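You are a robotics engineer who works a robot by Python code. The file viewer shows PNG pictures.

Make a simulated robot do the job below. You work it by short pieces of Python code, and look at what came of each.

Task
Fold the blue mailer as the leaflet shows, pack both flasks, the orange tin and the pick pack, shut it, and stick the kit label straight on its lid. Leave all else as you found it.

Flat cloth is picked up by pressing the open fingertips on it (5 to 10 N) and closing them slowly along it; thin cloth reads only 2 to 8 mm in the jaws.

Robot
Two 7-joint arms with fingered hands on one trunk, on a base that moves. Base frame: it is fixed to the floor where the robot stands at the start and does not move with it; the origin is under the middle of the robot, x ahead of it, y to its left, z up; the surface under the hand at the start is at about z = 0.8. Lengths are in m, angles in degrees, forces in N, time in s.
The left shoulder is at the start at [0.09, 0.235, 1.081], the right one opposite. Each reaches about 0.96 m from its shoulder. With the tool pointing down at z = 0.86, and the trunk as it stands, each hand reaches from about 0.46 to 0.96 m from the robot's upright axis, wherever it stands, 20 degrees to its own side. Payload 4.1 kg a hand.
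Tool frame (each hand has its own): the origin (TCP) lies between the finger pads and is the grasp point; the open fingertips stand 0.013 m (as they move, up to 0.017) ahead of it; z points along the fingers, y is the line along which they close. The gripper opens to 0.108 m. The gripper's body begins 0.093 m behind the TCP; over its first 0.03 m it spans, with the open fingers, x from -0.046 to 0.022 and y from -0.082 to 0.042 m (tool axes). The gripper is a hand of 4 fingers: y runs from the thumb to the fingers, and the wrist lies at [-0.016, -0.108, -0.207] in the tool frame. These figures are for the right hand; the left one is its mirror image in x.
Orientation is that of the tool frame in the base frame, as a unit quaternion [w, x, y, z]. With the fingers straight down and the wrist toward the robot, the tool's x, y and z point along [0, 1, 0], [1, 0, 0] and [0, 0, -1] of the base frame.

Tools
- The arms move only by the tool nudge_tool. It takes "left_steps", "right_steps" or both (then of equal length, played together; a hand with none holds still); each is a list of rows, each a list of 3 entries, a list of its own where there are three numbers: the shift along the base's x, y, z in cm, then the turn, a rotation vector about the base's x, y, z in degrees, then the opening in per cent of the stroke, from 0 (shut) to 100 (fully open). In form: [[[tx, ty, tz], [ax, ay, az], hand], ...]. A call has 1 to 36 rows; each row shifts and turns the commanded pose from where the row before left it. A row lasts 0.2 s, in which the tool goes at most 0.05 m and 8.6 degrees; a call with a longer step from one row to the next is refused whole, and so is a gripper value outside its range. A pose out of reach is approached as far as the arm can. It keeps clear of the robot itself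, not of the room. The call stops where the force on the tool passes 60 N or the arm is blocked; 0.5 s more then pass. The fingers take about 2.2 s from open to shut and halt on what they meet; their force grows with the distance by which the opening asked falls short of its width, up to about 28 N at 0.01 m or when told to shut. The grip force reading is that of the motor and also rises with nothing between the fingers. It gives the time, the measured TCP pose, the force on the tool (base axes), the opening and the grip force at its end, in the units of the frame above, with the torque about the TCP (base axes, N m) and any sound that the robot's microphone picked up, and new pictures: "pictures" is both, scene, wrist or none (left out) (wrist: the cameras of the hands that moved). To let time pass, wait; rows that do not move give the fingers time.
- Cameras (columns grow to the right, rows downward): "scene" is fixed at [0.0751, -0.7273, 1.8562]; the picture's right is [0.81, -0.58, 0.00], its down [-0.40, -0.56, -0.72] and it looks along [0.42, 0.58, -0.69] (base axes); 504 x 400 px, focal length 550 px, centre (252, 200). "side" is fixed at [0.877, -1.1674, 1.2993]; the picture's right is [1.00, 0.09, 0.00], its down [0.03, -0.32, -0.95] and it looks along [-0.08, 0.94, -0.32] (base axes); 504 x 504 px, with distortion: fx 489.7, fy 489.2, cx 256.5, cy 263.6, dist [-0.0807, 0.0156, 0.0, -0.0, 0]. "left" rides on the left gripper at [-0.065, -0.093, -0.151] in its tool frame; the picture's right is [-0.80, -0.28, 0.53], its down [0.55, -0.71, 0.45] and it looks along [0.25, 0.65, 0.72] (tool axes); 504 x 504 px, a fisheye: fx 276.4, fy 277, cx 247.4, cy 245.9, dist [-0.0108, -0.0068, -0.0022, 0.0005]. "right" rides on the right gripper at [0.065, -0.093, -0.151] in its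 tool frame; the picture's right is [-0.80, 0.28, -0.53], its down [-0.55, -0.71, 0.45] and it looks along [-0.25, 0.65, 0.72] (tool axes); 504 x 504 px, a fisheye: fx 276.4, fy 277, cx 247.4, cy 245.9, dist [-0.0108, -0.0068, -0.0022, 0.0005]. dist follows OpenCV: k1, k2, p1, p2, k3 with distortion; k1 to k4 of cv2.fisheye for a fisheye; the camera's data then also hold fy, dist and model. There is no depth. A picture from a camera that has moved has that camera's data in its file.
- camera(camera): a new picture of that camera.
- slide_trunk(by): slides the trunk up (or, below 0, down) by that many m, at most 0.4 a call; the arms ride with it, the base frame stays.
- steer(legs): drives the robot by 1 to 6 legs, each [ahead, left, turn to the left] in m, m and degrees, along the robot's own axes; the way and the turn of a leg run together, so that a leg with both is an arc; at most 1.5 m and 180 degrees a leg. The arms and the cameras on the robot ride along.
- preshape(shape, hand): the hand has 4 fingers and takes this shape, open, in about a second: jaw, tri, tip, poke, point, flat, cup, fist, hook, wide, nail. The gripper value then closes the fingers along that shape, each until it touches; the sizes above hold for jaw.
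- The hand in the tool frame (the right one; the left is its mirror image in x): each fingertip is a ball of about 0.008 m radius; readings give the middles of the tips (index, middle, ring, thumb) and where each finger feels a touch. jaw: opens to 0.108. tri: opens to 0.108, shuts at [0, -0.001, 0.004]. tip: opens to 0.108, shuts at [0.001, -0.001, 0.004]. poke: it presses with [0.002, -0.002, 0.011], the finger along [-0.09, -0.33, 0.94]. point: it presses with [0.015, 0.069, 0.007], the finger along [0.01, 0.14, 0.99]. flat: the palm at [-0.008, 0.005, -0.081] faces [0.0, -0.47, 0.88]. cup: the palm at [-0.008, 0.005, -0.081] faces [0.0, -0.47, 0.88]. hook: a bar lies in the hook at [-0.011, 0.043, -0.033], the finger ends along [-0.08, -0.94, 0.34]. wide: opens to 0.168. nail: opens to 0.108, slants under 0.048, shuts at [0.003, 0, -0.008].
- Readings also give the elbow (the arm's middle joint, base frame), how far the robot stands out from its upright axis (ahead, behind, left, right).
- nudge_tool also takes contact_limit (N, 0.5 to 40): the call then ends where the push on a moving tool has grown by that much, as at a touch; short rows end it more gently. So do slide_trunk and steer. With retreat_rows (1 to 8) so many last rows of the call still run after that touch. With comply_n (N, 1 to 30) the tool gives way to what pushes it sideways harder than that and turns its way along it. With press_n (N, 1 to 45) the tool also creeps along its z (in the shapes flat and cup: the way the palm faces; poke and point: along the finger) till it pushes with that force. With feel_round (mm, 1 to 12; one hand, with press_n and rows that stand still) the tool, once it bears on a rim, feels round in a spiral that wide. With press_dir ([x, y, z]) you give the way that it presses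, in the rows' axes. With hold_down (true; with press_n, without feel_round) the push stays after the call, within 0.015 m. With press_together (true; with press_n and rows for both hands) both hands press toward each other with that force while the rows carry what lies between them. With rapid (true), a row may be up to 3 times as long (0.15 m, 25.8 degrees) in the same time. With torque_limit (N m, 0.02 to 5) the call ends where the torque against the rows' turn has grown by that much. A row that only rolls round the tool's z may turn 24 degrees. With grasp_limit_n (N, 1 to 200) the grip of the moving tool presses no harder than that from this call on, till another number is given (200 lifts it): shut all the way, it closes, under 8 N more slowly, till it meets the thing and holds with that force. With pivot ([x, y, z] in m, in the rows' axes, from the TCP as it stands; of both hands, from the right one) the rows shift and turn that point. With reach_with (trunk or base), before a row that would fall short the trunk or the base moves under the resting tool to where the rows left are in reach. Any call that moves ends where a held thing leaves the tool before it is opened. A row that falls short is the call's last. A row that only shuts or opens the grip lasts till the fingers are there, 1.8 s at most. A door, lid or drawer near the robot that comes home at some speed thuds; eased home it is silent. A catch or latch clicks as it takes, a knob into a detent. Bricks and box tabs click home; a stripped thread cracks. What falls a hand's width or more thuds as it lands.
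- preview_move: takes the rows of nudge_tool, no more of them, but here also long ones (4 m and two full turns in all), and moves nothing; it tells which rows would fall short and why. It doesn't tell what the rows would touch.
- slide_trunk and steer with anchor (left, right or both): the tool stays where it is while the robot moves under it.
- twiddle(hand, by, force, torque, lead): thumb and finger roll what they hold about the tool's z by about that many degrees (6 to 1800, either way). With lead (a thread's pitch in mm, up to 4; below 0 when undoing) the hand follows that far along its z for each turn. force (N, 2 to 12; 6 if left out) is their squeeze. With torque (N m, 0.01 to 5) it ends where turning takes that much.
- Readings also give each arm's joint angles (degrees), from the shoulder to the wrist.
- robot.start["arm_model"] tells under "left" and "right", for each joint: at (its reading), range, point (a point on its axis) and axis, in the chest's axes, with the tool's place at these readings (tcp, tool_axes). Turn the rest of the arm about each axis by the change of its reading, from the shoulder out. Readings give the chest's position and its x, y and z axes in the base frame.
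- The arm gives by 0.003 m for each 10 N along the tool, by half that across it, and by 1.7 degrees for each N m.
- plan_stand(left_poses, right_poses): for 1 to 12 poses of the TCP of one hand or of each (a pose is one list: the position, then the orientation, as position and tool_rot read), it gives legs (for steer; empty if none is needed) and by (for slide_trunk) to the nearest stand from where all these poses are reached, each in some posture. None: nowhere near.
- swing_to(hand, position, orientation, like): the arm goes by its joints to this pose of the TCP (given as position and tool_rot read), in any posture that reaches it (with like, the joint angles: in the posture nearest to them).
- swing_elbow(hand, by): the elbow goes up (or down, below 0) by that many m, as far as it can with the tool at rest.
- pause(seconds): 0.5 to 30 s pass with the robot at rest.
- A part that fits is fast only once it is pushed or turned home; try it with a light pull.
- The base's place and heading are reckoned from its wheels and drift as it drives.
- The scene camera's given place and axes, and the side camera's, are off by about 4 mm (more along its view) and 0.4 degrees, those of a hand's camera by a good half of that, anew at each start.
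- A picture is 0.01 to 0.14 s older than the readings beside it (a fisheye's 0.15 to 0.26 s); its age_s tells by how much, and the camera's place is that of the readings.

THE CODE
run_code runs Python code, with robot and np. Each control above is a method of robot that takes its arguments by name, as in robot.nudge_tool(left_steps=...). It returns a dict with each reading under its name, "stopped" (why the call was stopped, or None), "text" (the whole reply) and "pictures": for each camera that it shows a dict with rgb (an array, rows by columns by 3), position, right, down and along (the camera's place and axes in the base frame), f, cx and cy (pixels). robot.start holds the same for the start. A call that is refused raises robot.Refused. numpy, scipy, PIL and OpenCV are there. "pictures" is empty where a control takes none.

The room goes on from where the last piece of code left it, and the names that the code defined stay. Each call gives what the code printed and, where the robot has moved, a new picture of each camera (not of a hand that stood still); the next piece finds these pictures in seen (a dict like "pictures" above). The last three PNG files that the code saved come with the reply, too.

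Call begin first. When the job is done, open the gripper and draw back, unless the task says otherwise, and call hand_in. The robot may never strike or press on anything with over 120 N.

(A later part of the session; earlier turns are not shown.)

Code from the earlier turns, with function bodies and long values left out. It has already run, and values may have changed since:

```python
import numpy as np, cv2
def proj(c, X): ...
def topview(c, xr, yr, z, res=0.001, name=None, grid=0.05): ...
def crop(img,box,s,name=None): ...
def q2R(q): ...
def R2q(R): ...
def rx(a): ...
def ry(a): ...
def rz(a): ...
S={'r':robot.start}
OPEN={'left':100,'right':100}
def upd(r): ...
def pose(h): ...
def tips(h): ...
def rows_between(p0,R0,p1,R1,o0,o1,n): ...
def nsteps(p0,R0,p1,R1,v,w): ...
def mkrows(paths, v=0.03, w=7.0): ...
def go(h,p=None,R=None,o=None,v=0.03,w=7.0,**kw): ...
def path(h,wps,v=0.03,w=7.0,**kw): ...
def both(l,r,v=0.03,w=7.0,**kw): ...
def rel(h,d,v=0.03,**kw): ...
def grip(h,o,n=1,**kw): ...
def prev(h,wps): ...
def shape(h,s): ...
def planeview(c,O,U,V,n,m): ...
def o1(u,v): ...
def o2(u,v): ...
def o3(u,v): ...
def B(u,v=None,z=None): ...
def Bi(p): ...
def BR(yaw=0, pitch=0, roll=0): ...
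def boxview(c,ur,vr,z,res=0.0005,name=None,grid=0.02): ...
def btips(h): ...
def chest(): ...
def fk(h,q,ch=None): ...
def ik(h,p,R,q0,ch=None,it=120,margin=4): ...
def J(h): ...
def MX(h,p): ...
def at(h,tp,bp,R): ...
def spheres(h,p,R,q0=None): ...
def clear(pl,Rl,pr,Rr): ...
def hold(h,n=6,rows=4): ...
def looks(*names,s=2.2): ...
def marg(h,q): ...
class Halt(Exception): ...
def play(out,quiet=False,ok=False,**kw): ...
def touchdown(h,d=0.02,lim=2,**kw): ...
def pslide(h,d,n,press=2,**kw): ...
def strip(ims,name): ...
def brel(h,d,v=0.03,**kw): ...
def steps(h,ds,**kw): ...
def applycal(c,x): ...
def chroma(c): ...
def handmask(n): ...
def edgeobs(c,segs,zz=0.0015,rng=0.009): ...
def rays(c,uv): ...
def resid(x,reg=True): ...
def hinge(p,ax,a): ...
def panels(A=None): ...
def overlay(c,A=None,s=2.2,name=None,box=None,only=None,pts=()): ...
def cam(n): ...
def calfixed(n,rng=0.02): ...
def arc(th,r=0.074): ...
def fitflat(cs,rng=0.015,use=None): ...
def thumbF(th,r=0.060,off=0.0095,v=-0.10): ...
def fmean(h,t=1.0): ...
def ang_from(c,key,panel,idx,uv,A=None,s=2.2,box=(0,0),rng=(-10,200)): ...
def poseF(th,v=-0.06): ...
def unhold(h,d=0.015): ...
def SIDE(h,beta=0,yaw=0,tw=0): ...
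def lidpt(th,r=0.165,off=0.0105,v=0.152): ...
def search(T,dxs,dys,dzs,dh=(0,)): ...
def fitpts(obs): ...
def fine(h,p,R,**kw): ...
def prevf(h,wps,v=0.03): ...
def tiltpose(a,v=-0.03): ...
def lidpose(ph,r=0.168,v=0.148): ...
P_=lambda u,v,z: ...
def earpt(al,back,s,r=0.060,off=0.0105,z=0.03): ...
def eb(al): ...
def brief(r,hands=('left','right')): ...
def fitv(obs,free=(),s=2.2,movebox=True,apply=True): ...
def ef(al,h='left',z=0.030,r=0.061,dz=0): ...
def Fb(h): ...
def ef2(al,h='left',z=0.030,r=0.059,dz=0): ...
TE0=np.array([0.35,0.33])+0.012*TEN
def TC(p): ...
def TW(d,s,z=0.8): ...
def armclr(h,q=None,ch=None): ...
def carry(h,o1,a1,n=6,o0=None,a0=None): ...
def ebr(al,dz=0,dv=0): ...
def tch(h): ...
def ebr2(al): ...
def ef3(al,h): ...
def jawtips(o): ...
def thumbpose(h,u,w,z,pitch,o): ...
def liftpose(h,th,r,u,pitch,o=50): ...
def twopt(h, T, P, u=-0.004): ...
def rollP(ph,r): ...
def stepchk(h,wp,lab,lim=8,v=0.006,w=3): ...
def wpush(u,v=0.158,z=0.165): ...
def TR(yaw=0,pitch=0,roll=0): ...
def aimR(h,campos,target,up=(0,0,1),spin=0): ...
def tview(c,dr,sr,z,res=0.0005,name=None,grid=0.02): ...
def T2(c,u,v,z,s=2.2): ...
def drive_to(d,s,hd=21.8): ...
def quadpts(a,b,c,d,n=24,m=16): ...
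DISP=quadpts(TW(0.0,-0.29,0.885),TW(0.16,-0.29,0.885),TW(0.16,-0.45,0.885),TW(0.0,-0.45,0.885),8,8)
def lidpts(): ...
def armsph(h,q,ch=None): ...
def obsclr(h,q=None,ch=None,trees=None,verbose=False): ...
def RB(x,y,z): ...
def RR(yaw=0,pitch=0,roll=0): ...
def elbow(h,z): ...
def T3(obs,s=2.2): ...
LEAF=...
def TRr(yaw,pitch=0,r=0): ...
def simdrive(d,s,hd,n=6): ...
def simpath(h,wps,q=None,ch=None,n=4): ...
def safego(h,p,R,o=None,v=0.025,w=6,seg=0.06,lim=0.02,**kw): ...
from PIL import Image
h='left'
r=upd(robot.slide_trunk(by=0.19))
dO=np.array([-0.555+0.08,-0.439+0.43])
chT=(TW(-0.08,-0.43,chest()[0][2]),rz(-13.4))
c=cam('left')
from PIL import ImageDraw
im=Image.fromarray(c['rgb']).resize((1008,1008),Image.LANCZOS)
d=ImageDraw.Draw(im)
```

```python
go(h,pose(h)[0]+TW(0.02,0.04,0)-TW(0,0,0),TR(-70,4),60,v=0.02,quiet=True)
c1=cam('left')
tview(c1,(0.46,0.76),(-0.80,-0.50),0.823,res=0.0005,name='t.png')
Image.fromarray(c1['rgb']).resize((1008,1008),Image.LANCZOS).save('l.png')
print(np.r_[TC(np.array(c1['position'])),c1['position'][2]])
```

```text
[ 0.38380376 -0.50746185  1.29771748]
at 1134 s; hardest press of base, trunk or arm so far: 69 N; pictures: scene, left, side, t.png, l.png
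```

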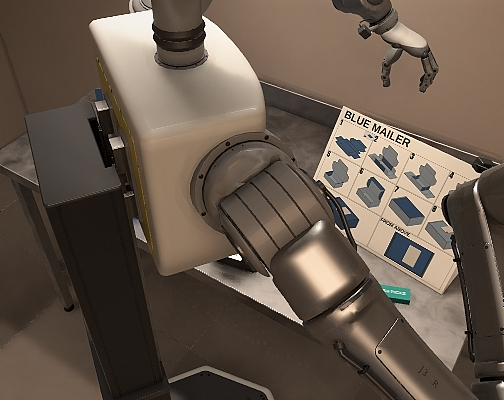

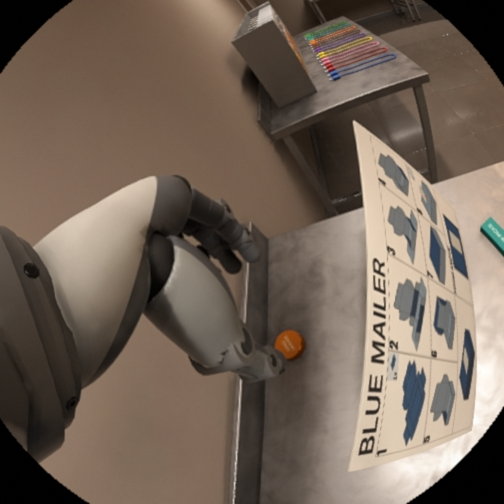

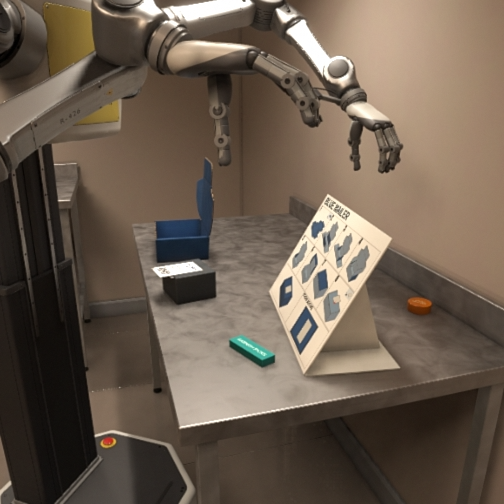

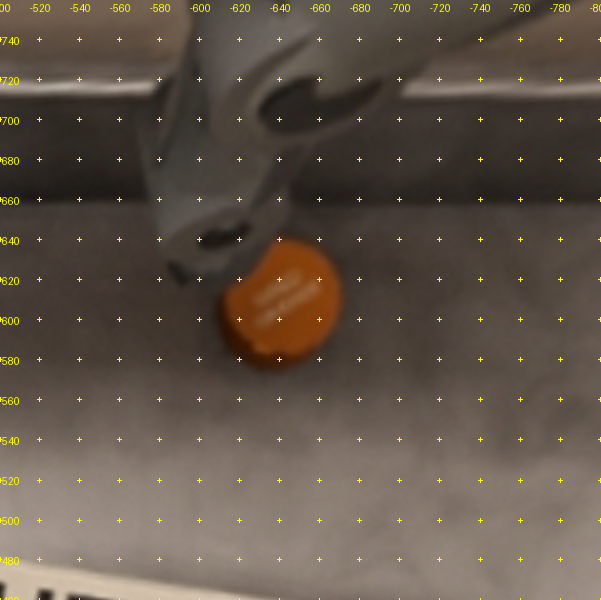

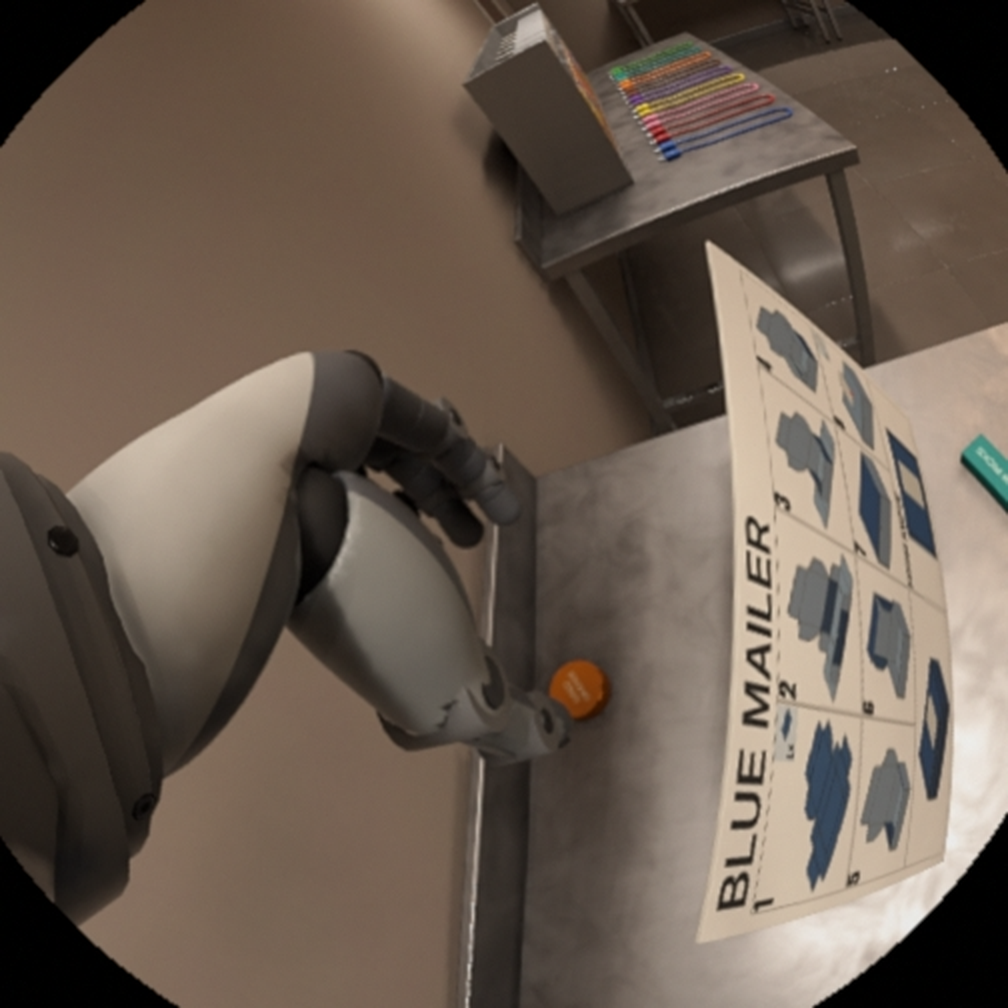

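```python
sh=TW(-0.018,0.008,0)-TW(0,0,0)
TE0_orig=TE0.copy(); LEAF_orig=LEAF.copy(); DISP_orig=DISP.copy()
TE0=TE0+sh[:2]; LEAF=LEAF+sh; DISP=DISP+sh
print(T2(c1,580/2,688/2,0.823), TC(S['r']['robot x, y, heading']))
shape(h,'tri'); print(S['r']['left_tips'] if 'left_tips' in S['r'] else [k for k in S['r'].keys()])
for st in [(-0.08,-0.43,-13.2),(-0.08,-0.48,-13.2),(-0.08,-0.53,-13.2),(-0.12,-0.48,-13.2),(-0.12,-0.55,-13.2),(-0.08,-0.6,-13.2)]:
  for yaw in (-82,):
    ch=(TW(st[0],st[1],1.222),rz(st[2]))
    q0,e=ik(h,TW(0.627,-0.649,0.815),TR(yaw,3),np.array([77,55,-117,78,-28,3,130.]),ch); print(st,yaw,np.round(q0),round(e,4),obsclr(h,q0,ch),np.round(fk(h,q0,ch)[2][3][2],2),obsclr('right',J('right'),ch))
```

```text
[ 1.9097 -2.1708] [-0.20490211 -0.44104672]
['stopped', 'text', 'time', 'left_position', 'left_tool_rot', 'left_contact_force', 'left_torque', 'left_opening', 'left_grip_force', 'left_shape', 'left_fingertips', 'left_joint angles', 'left_elbow', 'right_position', 'right_tool_rot', 'right_contact_force', 'right_torque', 'right_opening', 'right_grip_force', 'right_shape', 'right_fingertips', 'right_joint angles', 'right_elbow', 'trunk travel left (down, up)', 'robot x, y, heading', 'stands out', 'chest position', 'chest axes', 'pictures', 'arm_model', "right joints allow a turn about the tool's z of", "left joints allow a turn about the tool's z of", 'left_touch', 'stopped in row 8 (left hand)', 'left_mean force', 'right_mean force', 'right hand out of reach, approached as far as the arm can', 'left_still pressing with', 'stopped in row 11 (left hand)', 'stopped in row 15 (right hand)', 'right_touch', 'stopped in row 16 (right hand)', 'stopped in row 6 (right hand)', 'stopped in row 5 (right hand)', 'stopped in row 11 (right hand)', 'stopped in row 12 (right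 hand)', 'stopped in row 10 (left hand)', 'stopped in row 6 (left hand)', 'stopped in row 7 (right hand)', 'stopped in row 7 (left hand)', 'stopped in row 2 (left hand)', 'right_still pressing with', 'the left forearm leant on something, up to 5 N', 'the left forearm leant on something, up to 69 N', 'hardest press of base, trunk or arm so far', 'stops so far', 'stopped in row 21 (left hand)', 'the left forearm leant on something, up to 27 N', 'the left forearm leant on something, up to 17 N', 'left hand out of reach, approached as far as the arm can', 'heard', 'stopped in row 9 (left hand)']
(-0.08, -0.43, -13.2) -82 [  71.   55. -106.   72.  -31.   17.  118.] 0.0 {'leaf': 0.069, 'lid': 0.165, 'disp': 0.293, 'wall': 0.024} 1.19 {'leaf': 0.174, 'lid': 0.679, 'disp': 0.396, 'wall': 0.451}
(-0.08, -0.48, -13.2) -82 [  67.   61. -103.   77.  -32.   17.  115.] 0.0 {'leaf': 0.067, 'lid': 0.19, 'disp': 0.292, 'wall': 0.024} 1.19 {'leaf': 0.21, 'lid': 0.728, 'disp': 0.432, 'wall': 0.451}
(-0.08, -0.53, -13.2) -82 [  63.   67. -100.   80.  -33.   18.  112.] 0.0 {'leaf': 0.062, 'lid': 0.211, 'disp': 0.29, 'wall': 0.024} 1.19 {'leaf': 0.245, 'lid': 0.77, 'disp': 0.47, 'wall': 0.451}
(-0.12, -0.48, -13.2) -82 [ 65.  58. -99.  67. -30.  24. 110.] 0.0001 {'leaf': 0.047, 'lid': 0.182, 'disp': 0.28, 'wall': 0.024} 1.17 {'leaf': 0.235, 'lid': 0.734, 'disp': 0.448, 'wall': 0.491}
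(-0.12, -0.55, -13.2) -82 [ 60.  66. -95.  72. -30.  25. 106.] 0.0 {'leaf': 0.041, 'lid': 0.21, 'disp': 0.279, 'wall': 0.024} 1.18 {'leaf': 0.285, 'lid': 0.801, 'disp': 0.5, 'wall': 0.491}
(-0.08, -0.6, -13.2) -82 [ 55.  75. -93.  84. -32.  20. 105.] 0.0 {'leaf': 0.052, 'lid': 0.233, 'disp': 0.287, 'wall': 0.024} 1.19 {'leaf': 0.273, 'lid': 0.83, 'disp': 0.527, 'wall': 0.451}
at 1134 s; hardest press of base, trunk or arm so far: 69 N; pictures: scene, left, side
```

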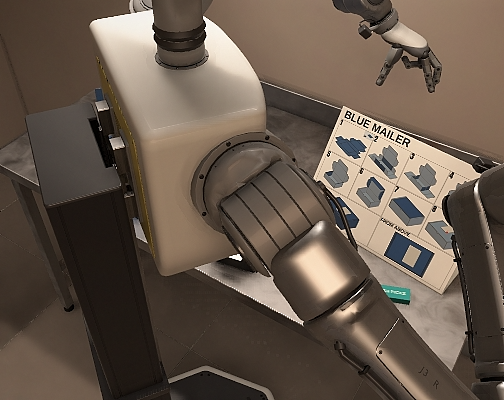

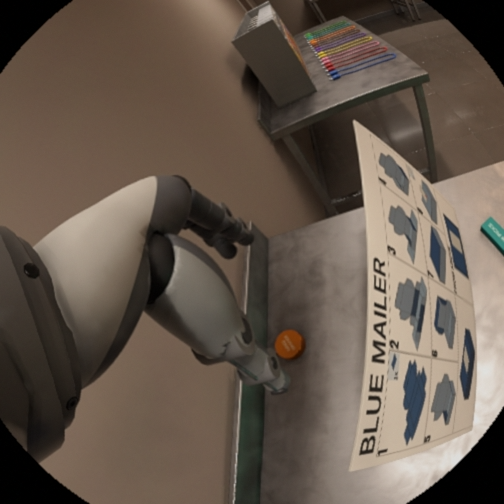

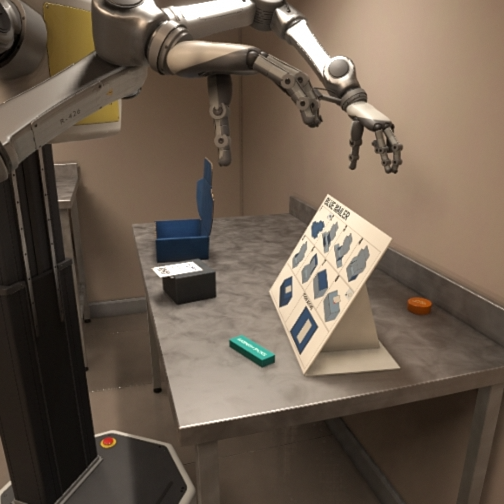

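```python
print(S['r']['left_fingertips'], OPEN)
for rl in (-3,3): print(rl, np.round(rz(-21.8)@TR(-82,3,rl)@np.array([0.016,-0.108,-0.207]),3))
safego(h,TW(0.47,-0.60,1.14),TR(-80,3),80,v=0.02)
simdrive(-0.08,-0.45,-13.2)
```

```text
[[-0.0083, 0.0607, 0.0035], [0.0099, 0.0612, 0.0042], [0.0273, -0.0082, -0.0536], [0.0073, -0.061, 0.0019]] {'left': 100, 'right': 100.0}
-3 [0.01  0.121 0.2  ]
3 [-0.011  0.118  0.202]
left [ 0.4714 -0.6014  1.1407] {'leaf': 0.078, 'lid': 0.359, 'disp': 0.42, 'wall': 0.188, 'table': 0.489} [95, 71, -125, 96, -30, 12, 127] 1.5215
{'lleaf': 0.081, 'lwall': 0.066}
at 1135 s; hardest press of base, trunk or arm so far: 69 N; pictures: scene, left, side
```

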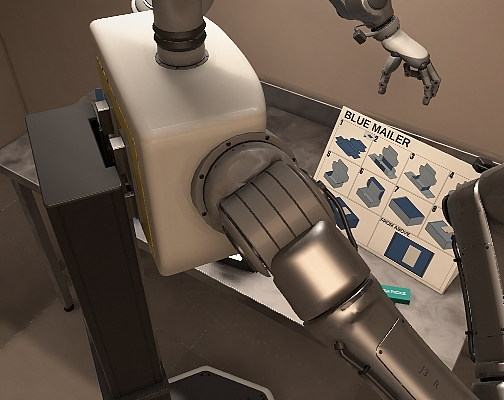

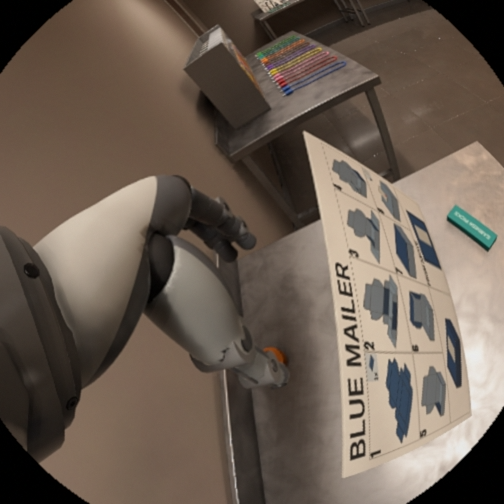

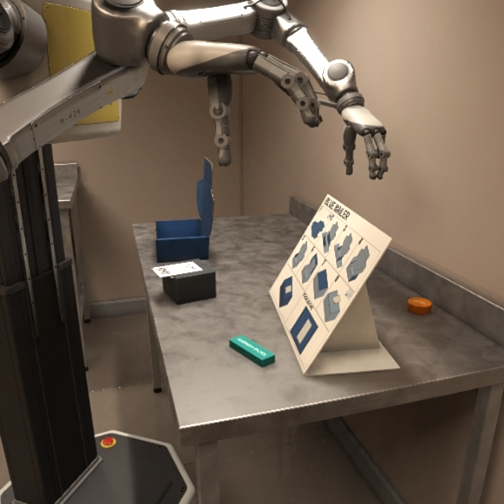

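```python
drive_to(-0.09,-0.45,-13.2)
print(obsclr(h),obsclr('right'),np.r_[TC(pose(h)[0]),pose(h)[0][2]])
c1=cam('left')
tview(c1,(0.46,0.76),(-0.80,-0.50),0.823,res=0.0005,name='t.png')
```

```text
t=1137.3 | l box=[477.3, -588.5, 340.1] F=[-0.7, 0.3, -0.3] op=0.0866 g=0.1 | r box=[163.3, -1011.1, 450.1] F=[-0.4, 0.3, 0.2] op=0.1040 g=0.0
    hardest press of base, trunk or arm so far: 69 N
    stops so far: 1
robot [-0.09331783 -0.43914988] -12.8
{'leaf': 0.151, 'lid': 0.349, 'disp': 0.5, 'wall': 0.078} {'leaf': 0.273, 'lid': 0.754, 'disp': 0.541, 'wall': 0.457} [ 0.58113163 -0.60120818  1.1401    ]
at 1137 s; hardest press of base, trunk or arm so far: 69 N; pictures: scene, right, left, side, t.png
```

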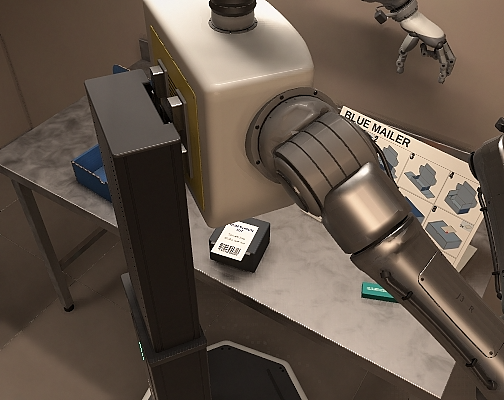

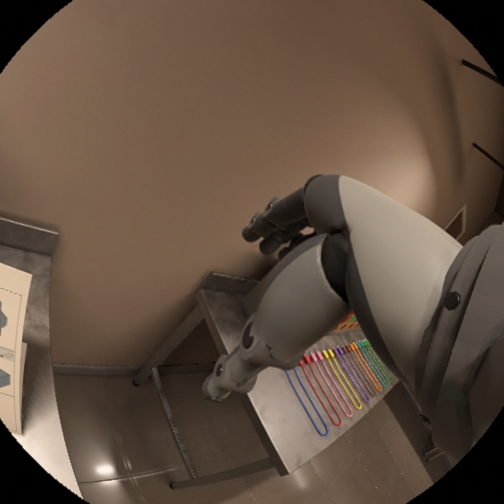

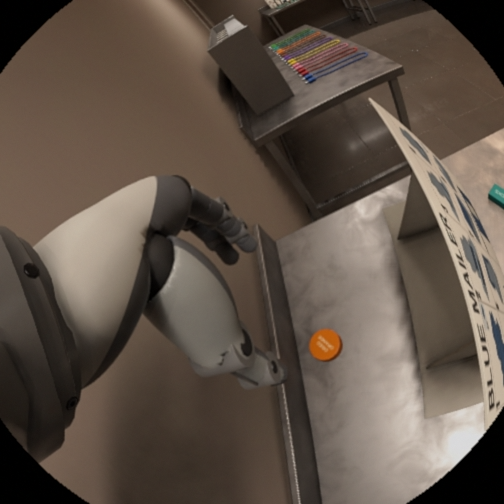

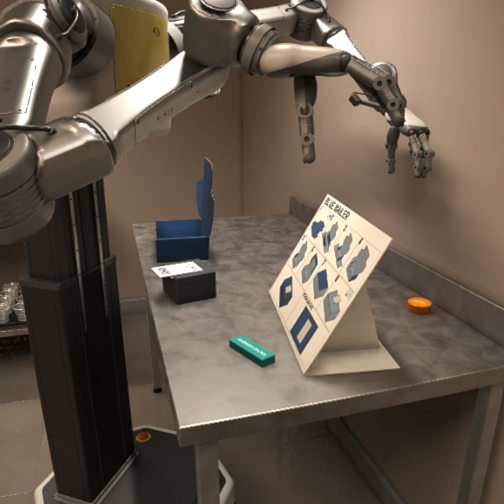

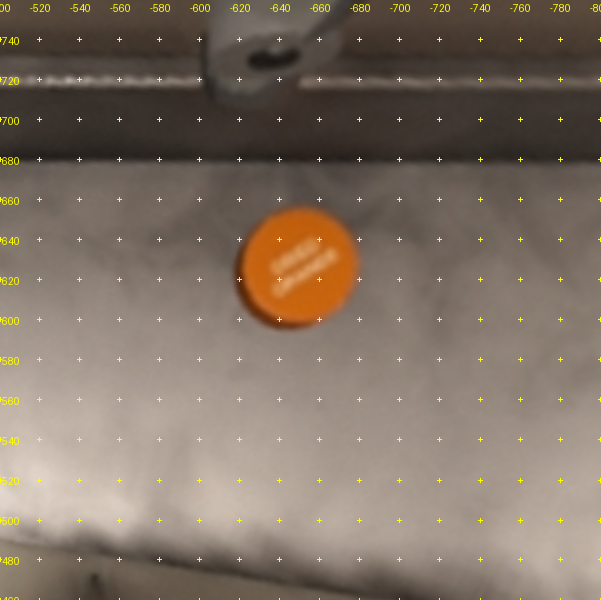

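```python
RT=TR(-80,3,3)
safego(h,TW(0.615,-0.645,1.07),RT,80,v=0.02)
cp,cR=chest()
for dz in (0.05,0.1,0.15,0.19):
    ch=(cp-[0,0,dz],cR); print(dz,obsclr(h,J(h),ch),obsclr('right',J('right'),ch),round(armclr('right',J('right'),ch),3))
```

```text
left [ 0.6137 -0.6462  1.0724] {'leaf': 0.144, 'lid': 0.339, 'disp': 0.476, 'wall': 0.052, 'table': 0.422} [86, 60, -120, 84, -28, 10, 122] 1.4644
0.05 {'leaf': 0.101, 'lid': 0.297, 'disp': 0.444, 'wall': 0.052} {'leaf': 0.239, 'lid': 0.731, 'disp': 0.501, 'wall': 0.456} 0.36
0.1 {'leaf': 0.067, 'lid': 0.258, 'disp': 0.407, 'wall': 0.052} {'leaf': 0.215, 'lid': 0.713, 'disp': 0.465, 'wall': 0.456} 0.317
0.15 {'leaf': 0.052, 'lid': 0.221, 'disp': 0.357, 'wall': 0.052} {'leaf': 0.196, 'lid': 0.698, 'disp': 0.432, 'wall': 0.456} 0.276
0.19 {'leaf': 0.061, 'lid': 0.194, 'disp': 0.318, 'wall': 0.052} {'leaf': 0.183, 'lid': 0.689, 'disp': 0.407, 'wall': 0.456} 0.243
at 1140 s; hardest press of base, trunk or arm so far: 69 N; pictures: scene, left, side
```

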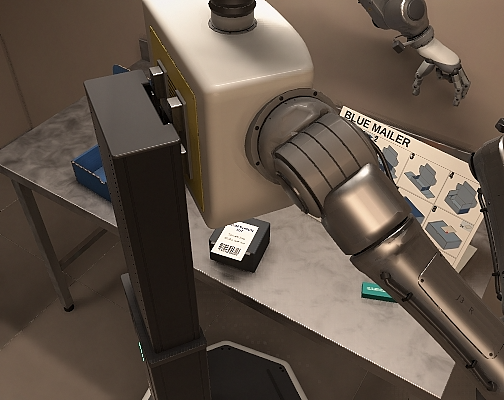

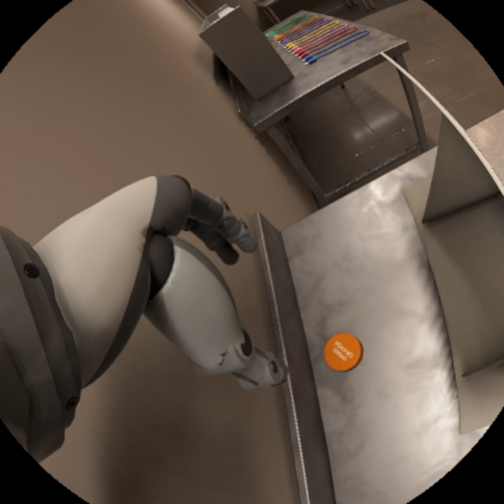

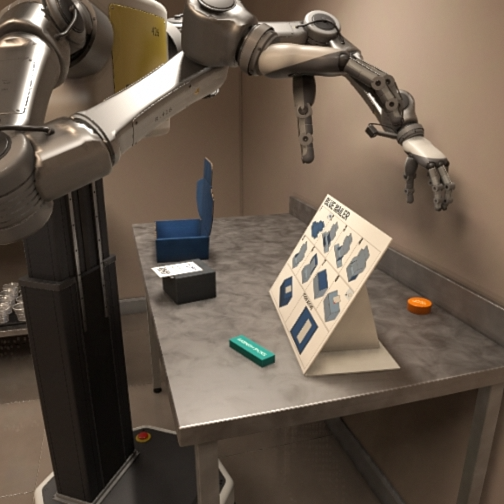

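```python
r=upd(robot.slide_trunk(by=-0.10,contact_limit=5)); brief(r)
cs=cam('side'); Image.fromarray(cs['rgb'][60:380,230:504]).resize((822,960),Image.LANCZOS).save('s.png')
if r['stopped'] is None:
    r=upd(robot.slide_trunk(by=-0.09,contact_limit=5)); brief(r)
print(obsclr(h),np.r_[TC(pose(h)[0]),pose(h)[0][2]])
c1=cam('left')
tview(c1,(0.50,0.74),(-0.77,-0.53),0.823,res=0.0004,name='t.png')
```

```text
t=1146.8 | l box=[512.7, -629.2, 173.6] F=[0.1, 0.2, 0.0] op=0.0866 g=0.0 | r box=[160.3, -1012.6, 350.6] F=[0.5, -1.1, 0.0] op=0.1040 g=0.0
    hardest press of base, trunk or arm so far: 69 N
    stops so far: 1
t=1153.1 | l box=[513.6, -630.8, 82.4] F=[-0.1, 0.3, -0.4] op=0.0866 g=0.1 | r box=[161.9, -1011.0, 260.1] F=[-1.0, 0.1, -0.4] op=0.1040 g=0.1
    hardest press of base, trunk or arm so far: 69 N
    stops so far: 1
{'leaf': 0.06, 'lid': 0.194, 'disp': 0.318, 'wall': 0.053} [ 0.61379655 -0.64636848  0.8824    ]
at 1153 s; hardest press of base, trunk or arm so far: 69 N; pictures: scene, right, left, side, s.png, t.png
```

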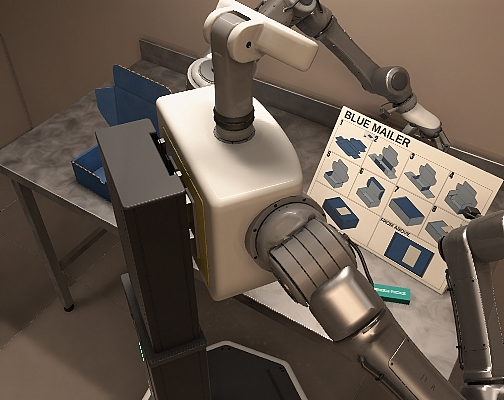

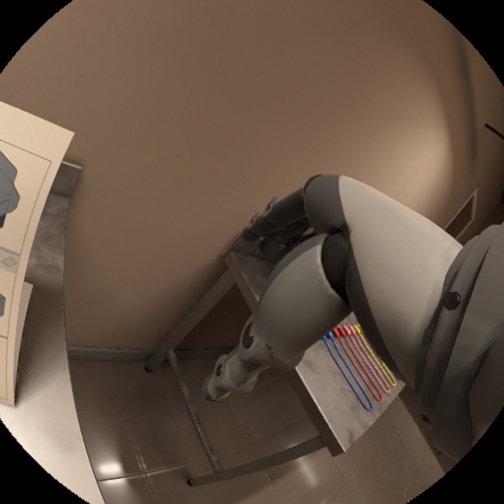

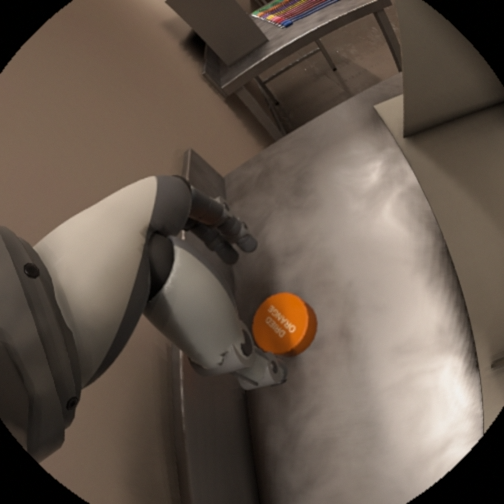

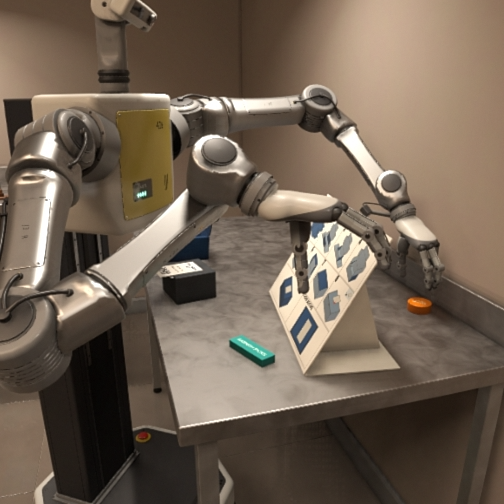

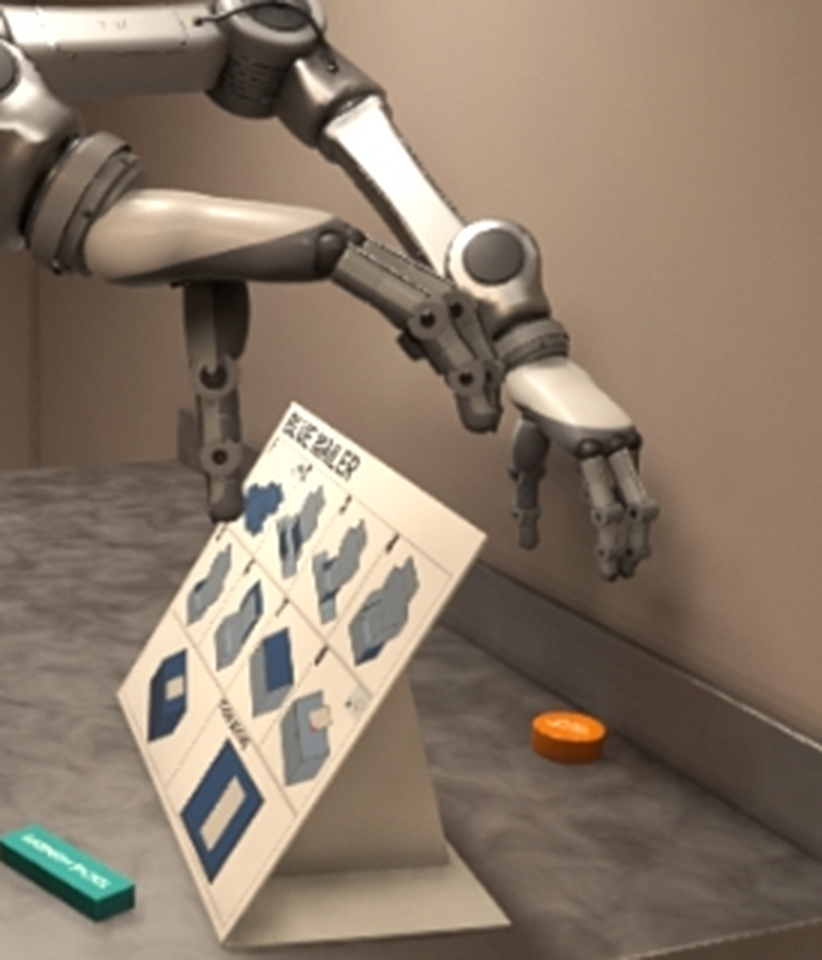

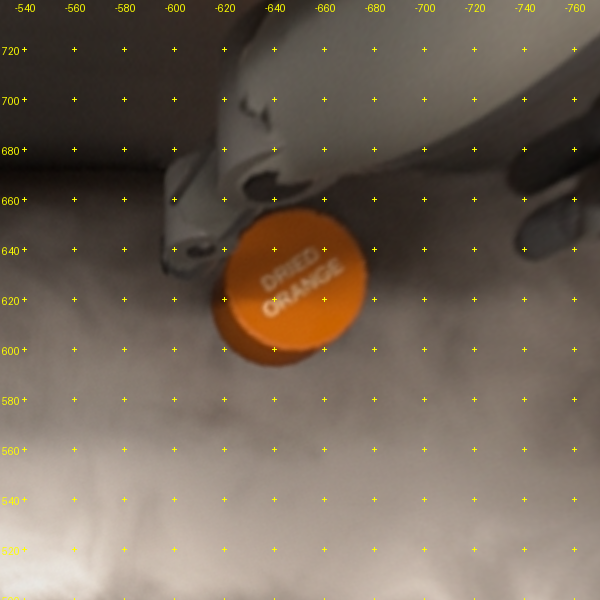

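```python
RT=TR(-80,3,1.5)
r=go(h,TW(0.626,-0.649,0.845),RT,75,v=0.01,contact_limit=4,ok=True,quiet=True); print(r['stopped'],np.r_[TC(pose(h)[0]),pose(h)[0][2]],Fb(h),obsclr(h))
if r['stopped'] is None:
    r=go(h,TW(0.6265,-0.649,0.8165),RT,75,v=0.005,contact_limit=4,ok=True,quiet=True); print(r['stopped'],np.r_[TC(pose(h)[0]),pose(h)[0][2]],Fb(h),obsclr(h))
    print(np.round([np.r_[TC(t),t[2]] for t in tips(h)],4))
c1=cam('left'); Image.fromarray(c1['rgb']).resize((1008,1008),Image.LANCZOS).save('l.png')
```

```text
None [ 0.62569963 -0.64703669  0.8447    ] [-0.18459343  1.10269001  0.7       ] {'leaf': 0.069, 'lid': 0.18, 'disp': 0.303, 'wall': 0.038}
None [ 0.62696239 -0.64818797  0.8163    ] [ 0.1031775  -0.34547707  0.1       ] {'leaf': 0.061, 'lid': 0.175, 'disp': 0.295, 'wall': 0.035}
[[ 0.6266 -0.697   0.8151]
 [ 0.6448 -0.6937  0.8144]
 [ 0.6503 -0.6331  0.8757]
 [ 0.6239 -0.5998  0.8115]]
at 1157 s; hardest press of base, trunk or arm so far: 69 N; pictures: scene, left, side, l.png
```

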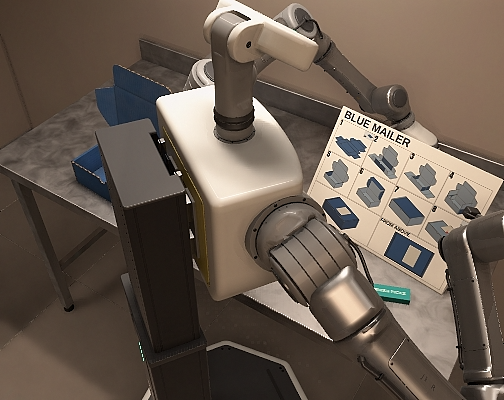

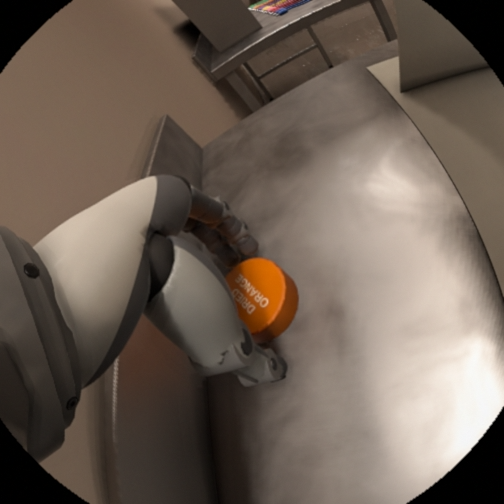

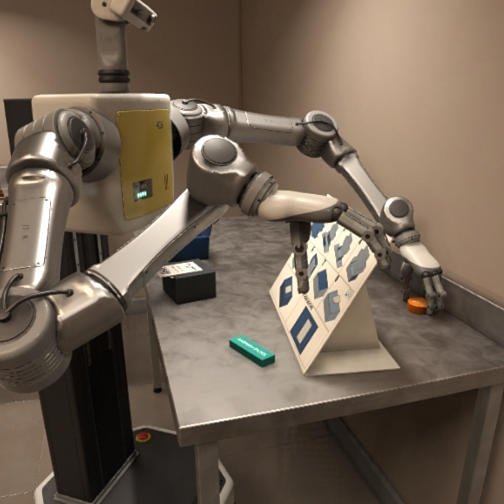

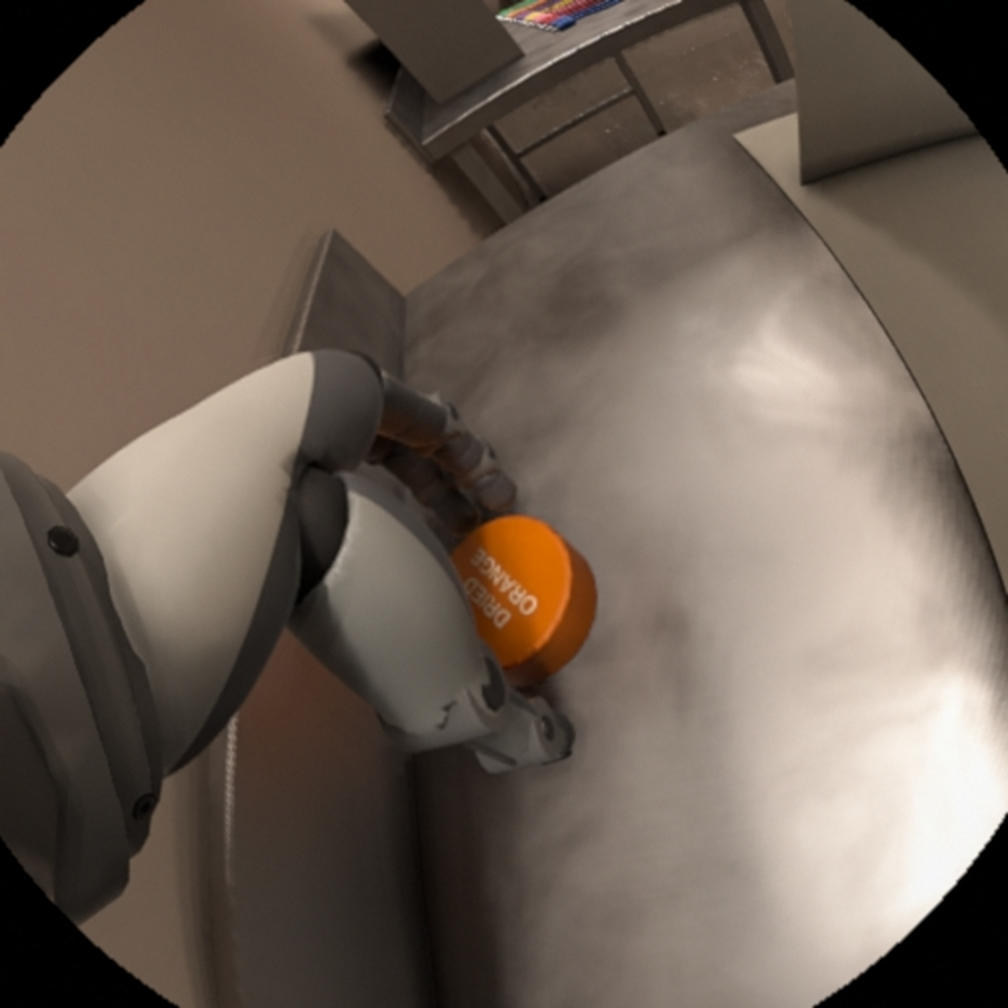

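```python
grip(h,35,2,grasp_limit_n=12); grip(h,35,2,grasp_limit_n=12)
G_tin=(pose(h)[0].copy(),pose(h)[1].copy())
r=go(h,TW(0.620,-0.647,0.85),RT,v=0.008,contact_limit=4,ok=True); print(r['stopped'],obsclr(h))
c1=cam('left'); Image.fromarray(c1['rgb']).resize((1008,1008),Image.LANCZOS).save('l.png')
```

```text
t=1158.5 | l box=[526.7, -631.6, 16.6] F=[0.2, -0.4, -0.3] op=0.0492 g=12.3
    left_mean force: [-0.12, 0.28, 0.08]
    left_touch: [[-0.0081, 0.0263, 0.0035], [0.0076, 0.0265, 0.0038], -, [0.0025, -0.0289, 0.0032]]
    right_mean force: [0.01, -0.03, -0.07]
    hardest press of base, trunk or arm so far: 69 N
    stops so far: 1
t=1159.4 | l box=[526.7, -631.6, 16.5] F=[-0.5, -0.0, -0.1] op=0.0492 g=11.9
    left_mean force: [0.12, 0.2, -0.13]
    left_touch: [[-0.008, 0.0267, 0.0036], [0.0083, 0.0275, 0.0035], -, [0.002, -0.0305, 0.0028]]
    right_mean force: [0.09, -0.13, -0.18]
    hardest press of base, trunk or arm so far: 69 N
    stops so far: 1
t=1161.2 | l box=[519.5, -634.0, 49.7] F=[0.4, 0.6, -1.0] op=0.0492 g=11.8
    left_touch: [[-0.0085, 0.0253, 0.0043], [0.0076, 0.0271, 0.0034], -, [0.0022, -0.0293, 0.0035]]
    hardest press of base, trunk or arm so far: 69 N
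    stops so far: 1
None {'leaf': 0.068, 'lid': 0.183, 'disp': 0.306, 'wall': 0.043}
at 1161 s; hardest press of base, trunk or arm so far: 69 N; pictures: scene, left, side, l.png
```

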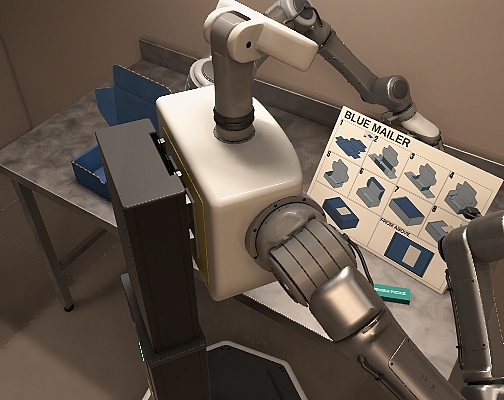

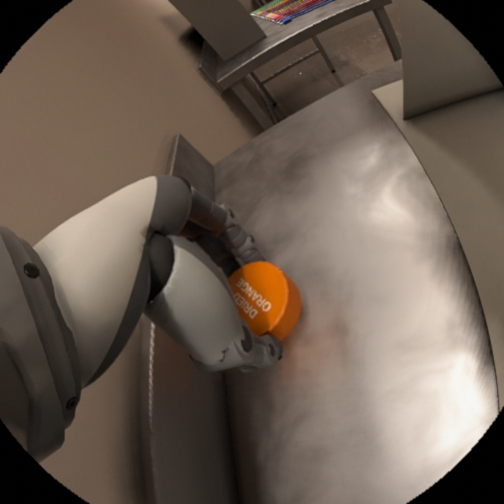

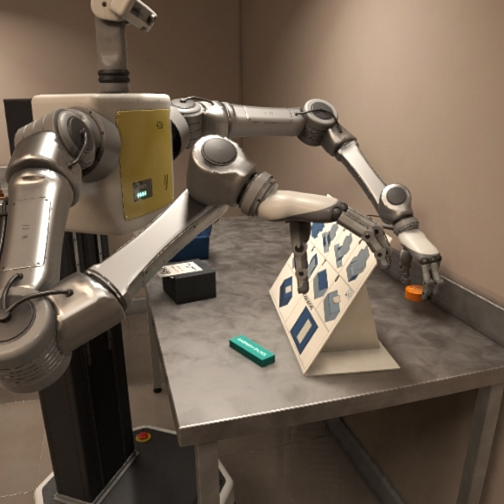

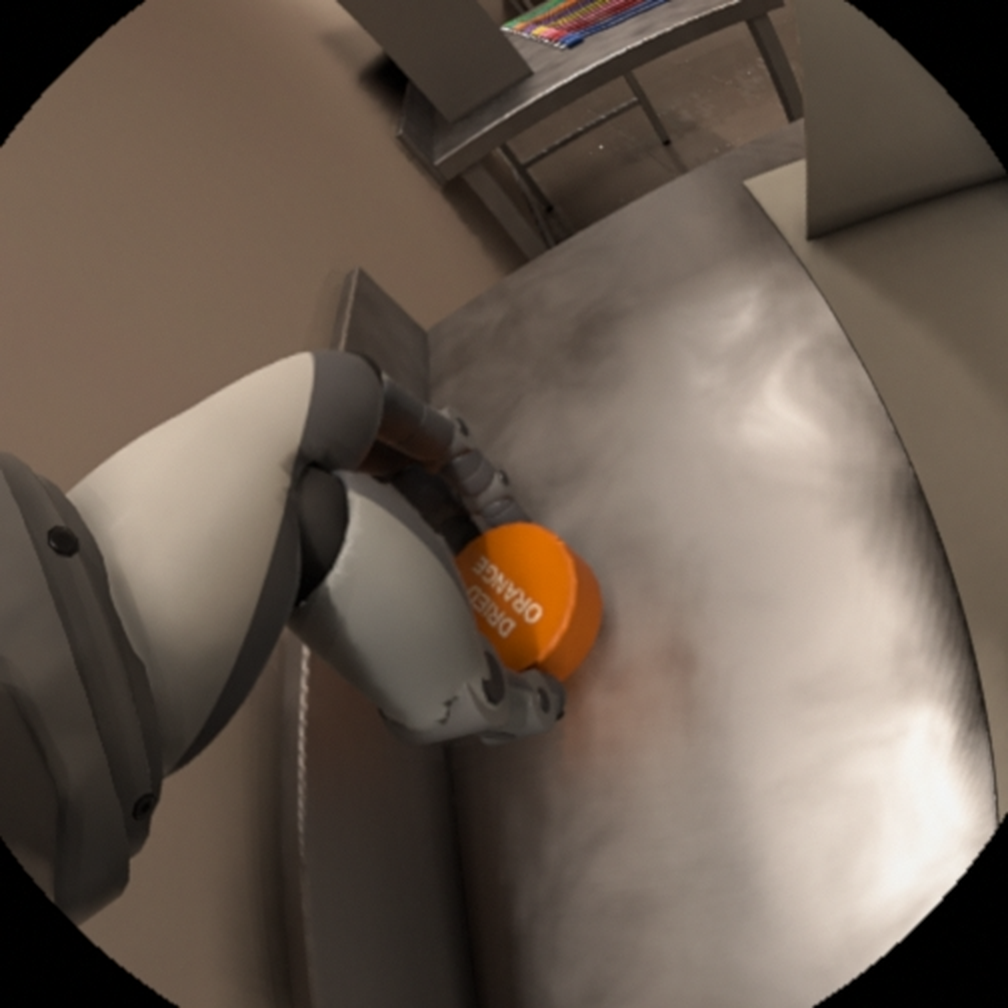

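```python
safego(h,TW(0.616,-0.646,0.88),TR(-80,3,3),v=0.015)
r=upd(robot.slide_trunk(by=0.19)); brief(r)
safego(h,TW(0.59,-0.62,1.15),TR(-80,3,3),v=0.02)
simdrive(-0.52,-0.44,-12.8)
```

```text
left [ 0.6164 -0.6442  0.8818] {'leaf': 0.062, 'lid': 0.193, 'disp': 0.318, 'wall': 0.05, 'table': 0.231} [85, 60, -119, 84, -28, 10, 122] 1.2702
t=1165.2 | l box=[516.1, -628.5, 270.4] F=[0.0, 0.0, -0.5] op=0.0494 g=12.2 | r box=[161.7, -1011.6, 448.8] F=[-0.1, -1.2, -0.3] op=0.1040 g=0.0
    left_touch: [[-0.0096, 0.0255, 0.0049], [0.0084, 0.0268, 0.0041], -, [0.0028, -0.0295, 0.003]]
    hardest press of base, trunk or arm so far: 69 N
    stops so far: 1
left [ 0.5916 -0.62    1.1503] {'leaf': 0.167, 'lid': 0.355, 'disp': 0.509, 'wall': 0.075, 'table': 0.499} [99, 68, -128, 95, -30, 10, 129] 1.535
{'lleaf': 0.085, 'lwall': 0.075}
at 1167 s; hardest press of base, trunk or arm so far: 69 N; pictures: scene, right, left, side
```

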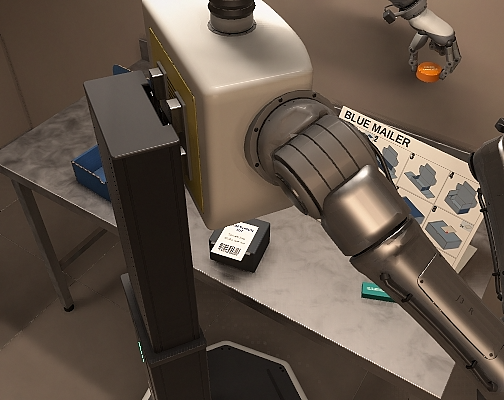

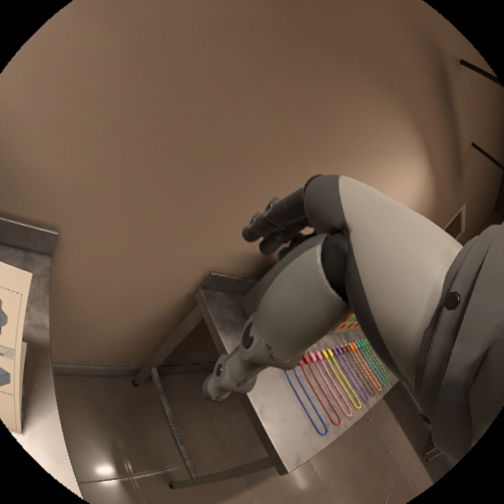

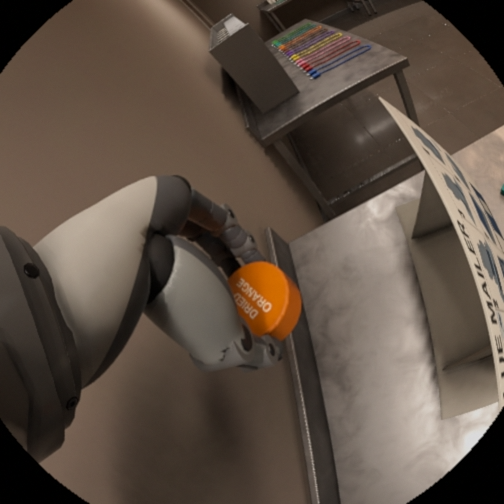

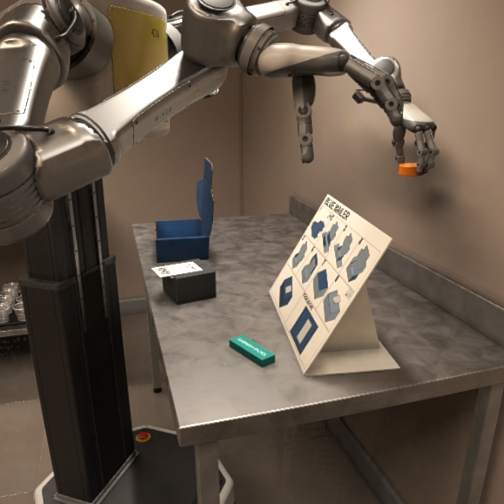

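```python
drive_to(-0.50,-0.50,-12.8)
simdrive(-0.50,-0.50,21.8)
r=upd(robot.steer(legs=[[0,0,float(21.8-S['r']['robot x, y, heading'][2])]])); brief(r)
print(TC(S['r']['robot x, y, heading']),S['r']['robot x, y, heading'],np.r_[TC(pose(h)[0]),pose(h)[0][2]])
safego(h,RB(0.53,0.22,1.20),RR(-35,3),v=0.03)
```

```text
t=1170.6 | l box=[92.3, -714.4, 348.9] F=[0.4, -0.1, -0.9] op=0.0491 g=11.9 | r box=[-235.3, -1117.8, 449.3] F=[0.1, -0.9, 0.2] op=0.1040 g=0.1
    left_touch: [[-0.0082, 0.0263, 0.004], [0.0089, 0.0268, 0.004], -, [0.0021, -0.0298, 0.0029]]
    hardest press of base, trunk or arm so far: 69 N
    stops so far: 1
robot [-0.49729629 -0.51020685] -12.9
{}
t=1173.3 | l box=[44.2, -300.8, 349.6] F=[0.4, 0.2, -0.4] op=0.0486 g=12.5 | r box=[-0.7, -820.2, 449.8] F=[-0.9, -1.2, -0.3] op=0.1040 g=0.0
    left_touch: [[-0.009, 0.0255, 0.0035], [0.0093, 0.0275, 0.0033], -, [0.0017, -0.0296, 0.0034]]
    hardest press of base, trunk or arm so far: 69 N
    stops so far: 1
[-0.49816913 -0.50727289] [0.0673, -0.3208, 21.5] [ 0.17329959 -0.2787954   1.1496    ]
t=1177.1 | l box=[-54.6, -315.7, 387.3] F=[-0.9, -0.0, -1.1] op=0.0487 g=12.4
    left_touch: [[-0.0076, 0.0263, 0.0042], [0.0076, 0.0272, 0.0046], -, [0.0025, -0.0297, 0.003]]
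    left hand out of reach, approached as far as the arm can: row 1 (row 1: joint 3, 7 at its end (1 is at the shoulder); short by 0.018 m and 1.0 degrees)
    hardest press of base, trunk or arm so far: 69 N
    stops so far: 1
Traceback (most recent call last):
  File "code182", line 5, in <module>
    safego(h,RB(0.53,0.22,1.20),RR(-35,3),v=0.03)
    ~~~~~~^^^^^^^^^^^^^^^^^^^^^^^^^^^^^^^^^^^^^^^
  File "code149", line 7, in safego
    go(h,p0+(p-p0)*t,Rot.from_rotvec(rv*t).as_matrix()@R0,None if o is None else o0+(o-o0)*t,v=v,w=w,quiet=True,**kw)
    ~~^^^^^^^^^^^^^^^^^^^^^^^^^^^^^^^^^^^^^^^^^^^^^^^^^^^^^^^^^^^^^^^^^^^^^^^^^^^^^^^^^^^^^^^^^^^^^^^^^^^^^^^^^^^^^^^
Halt: halt
at 1177 s; hardest press of base, trunk or arm so far: 69 N; pictures: scene, right, left, side
```

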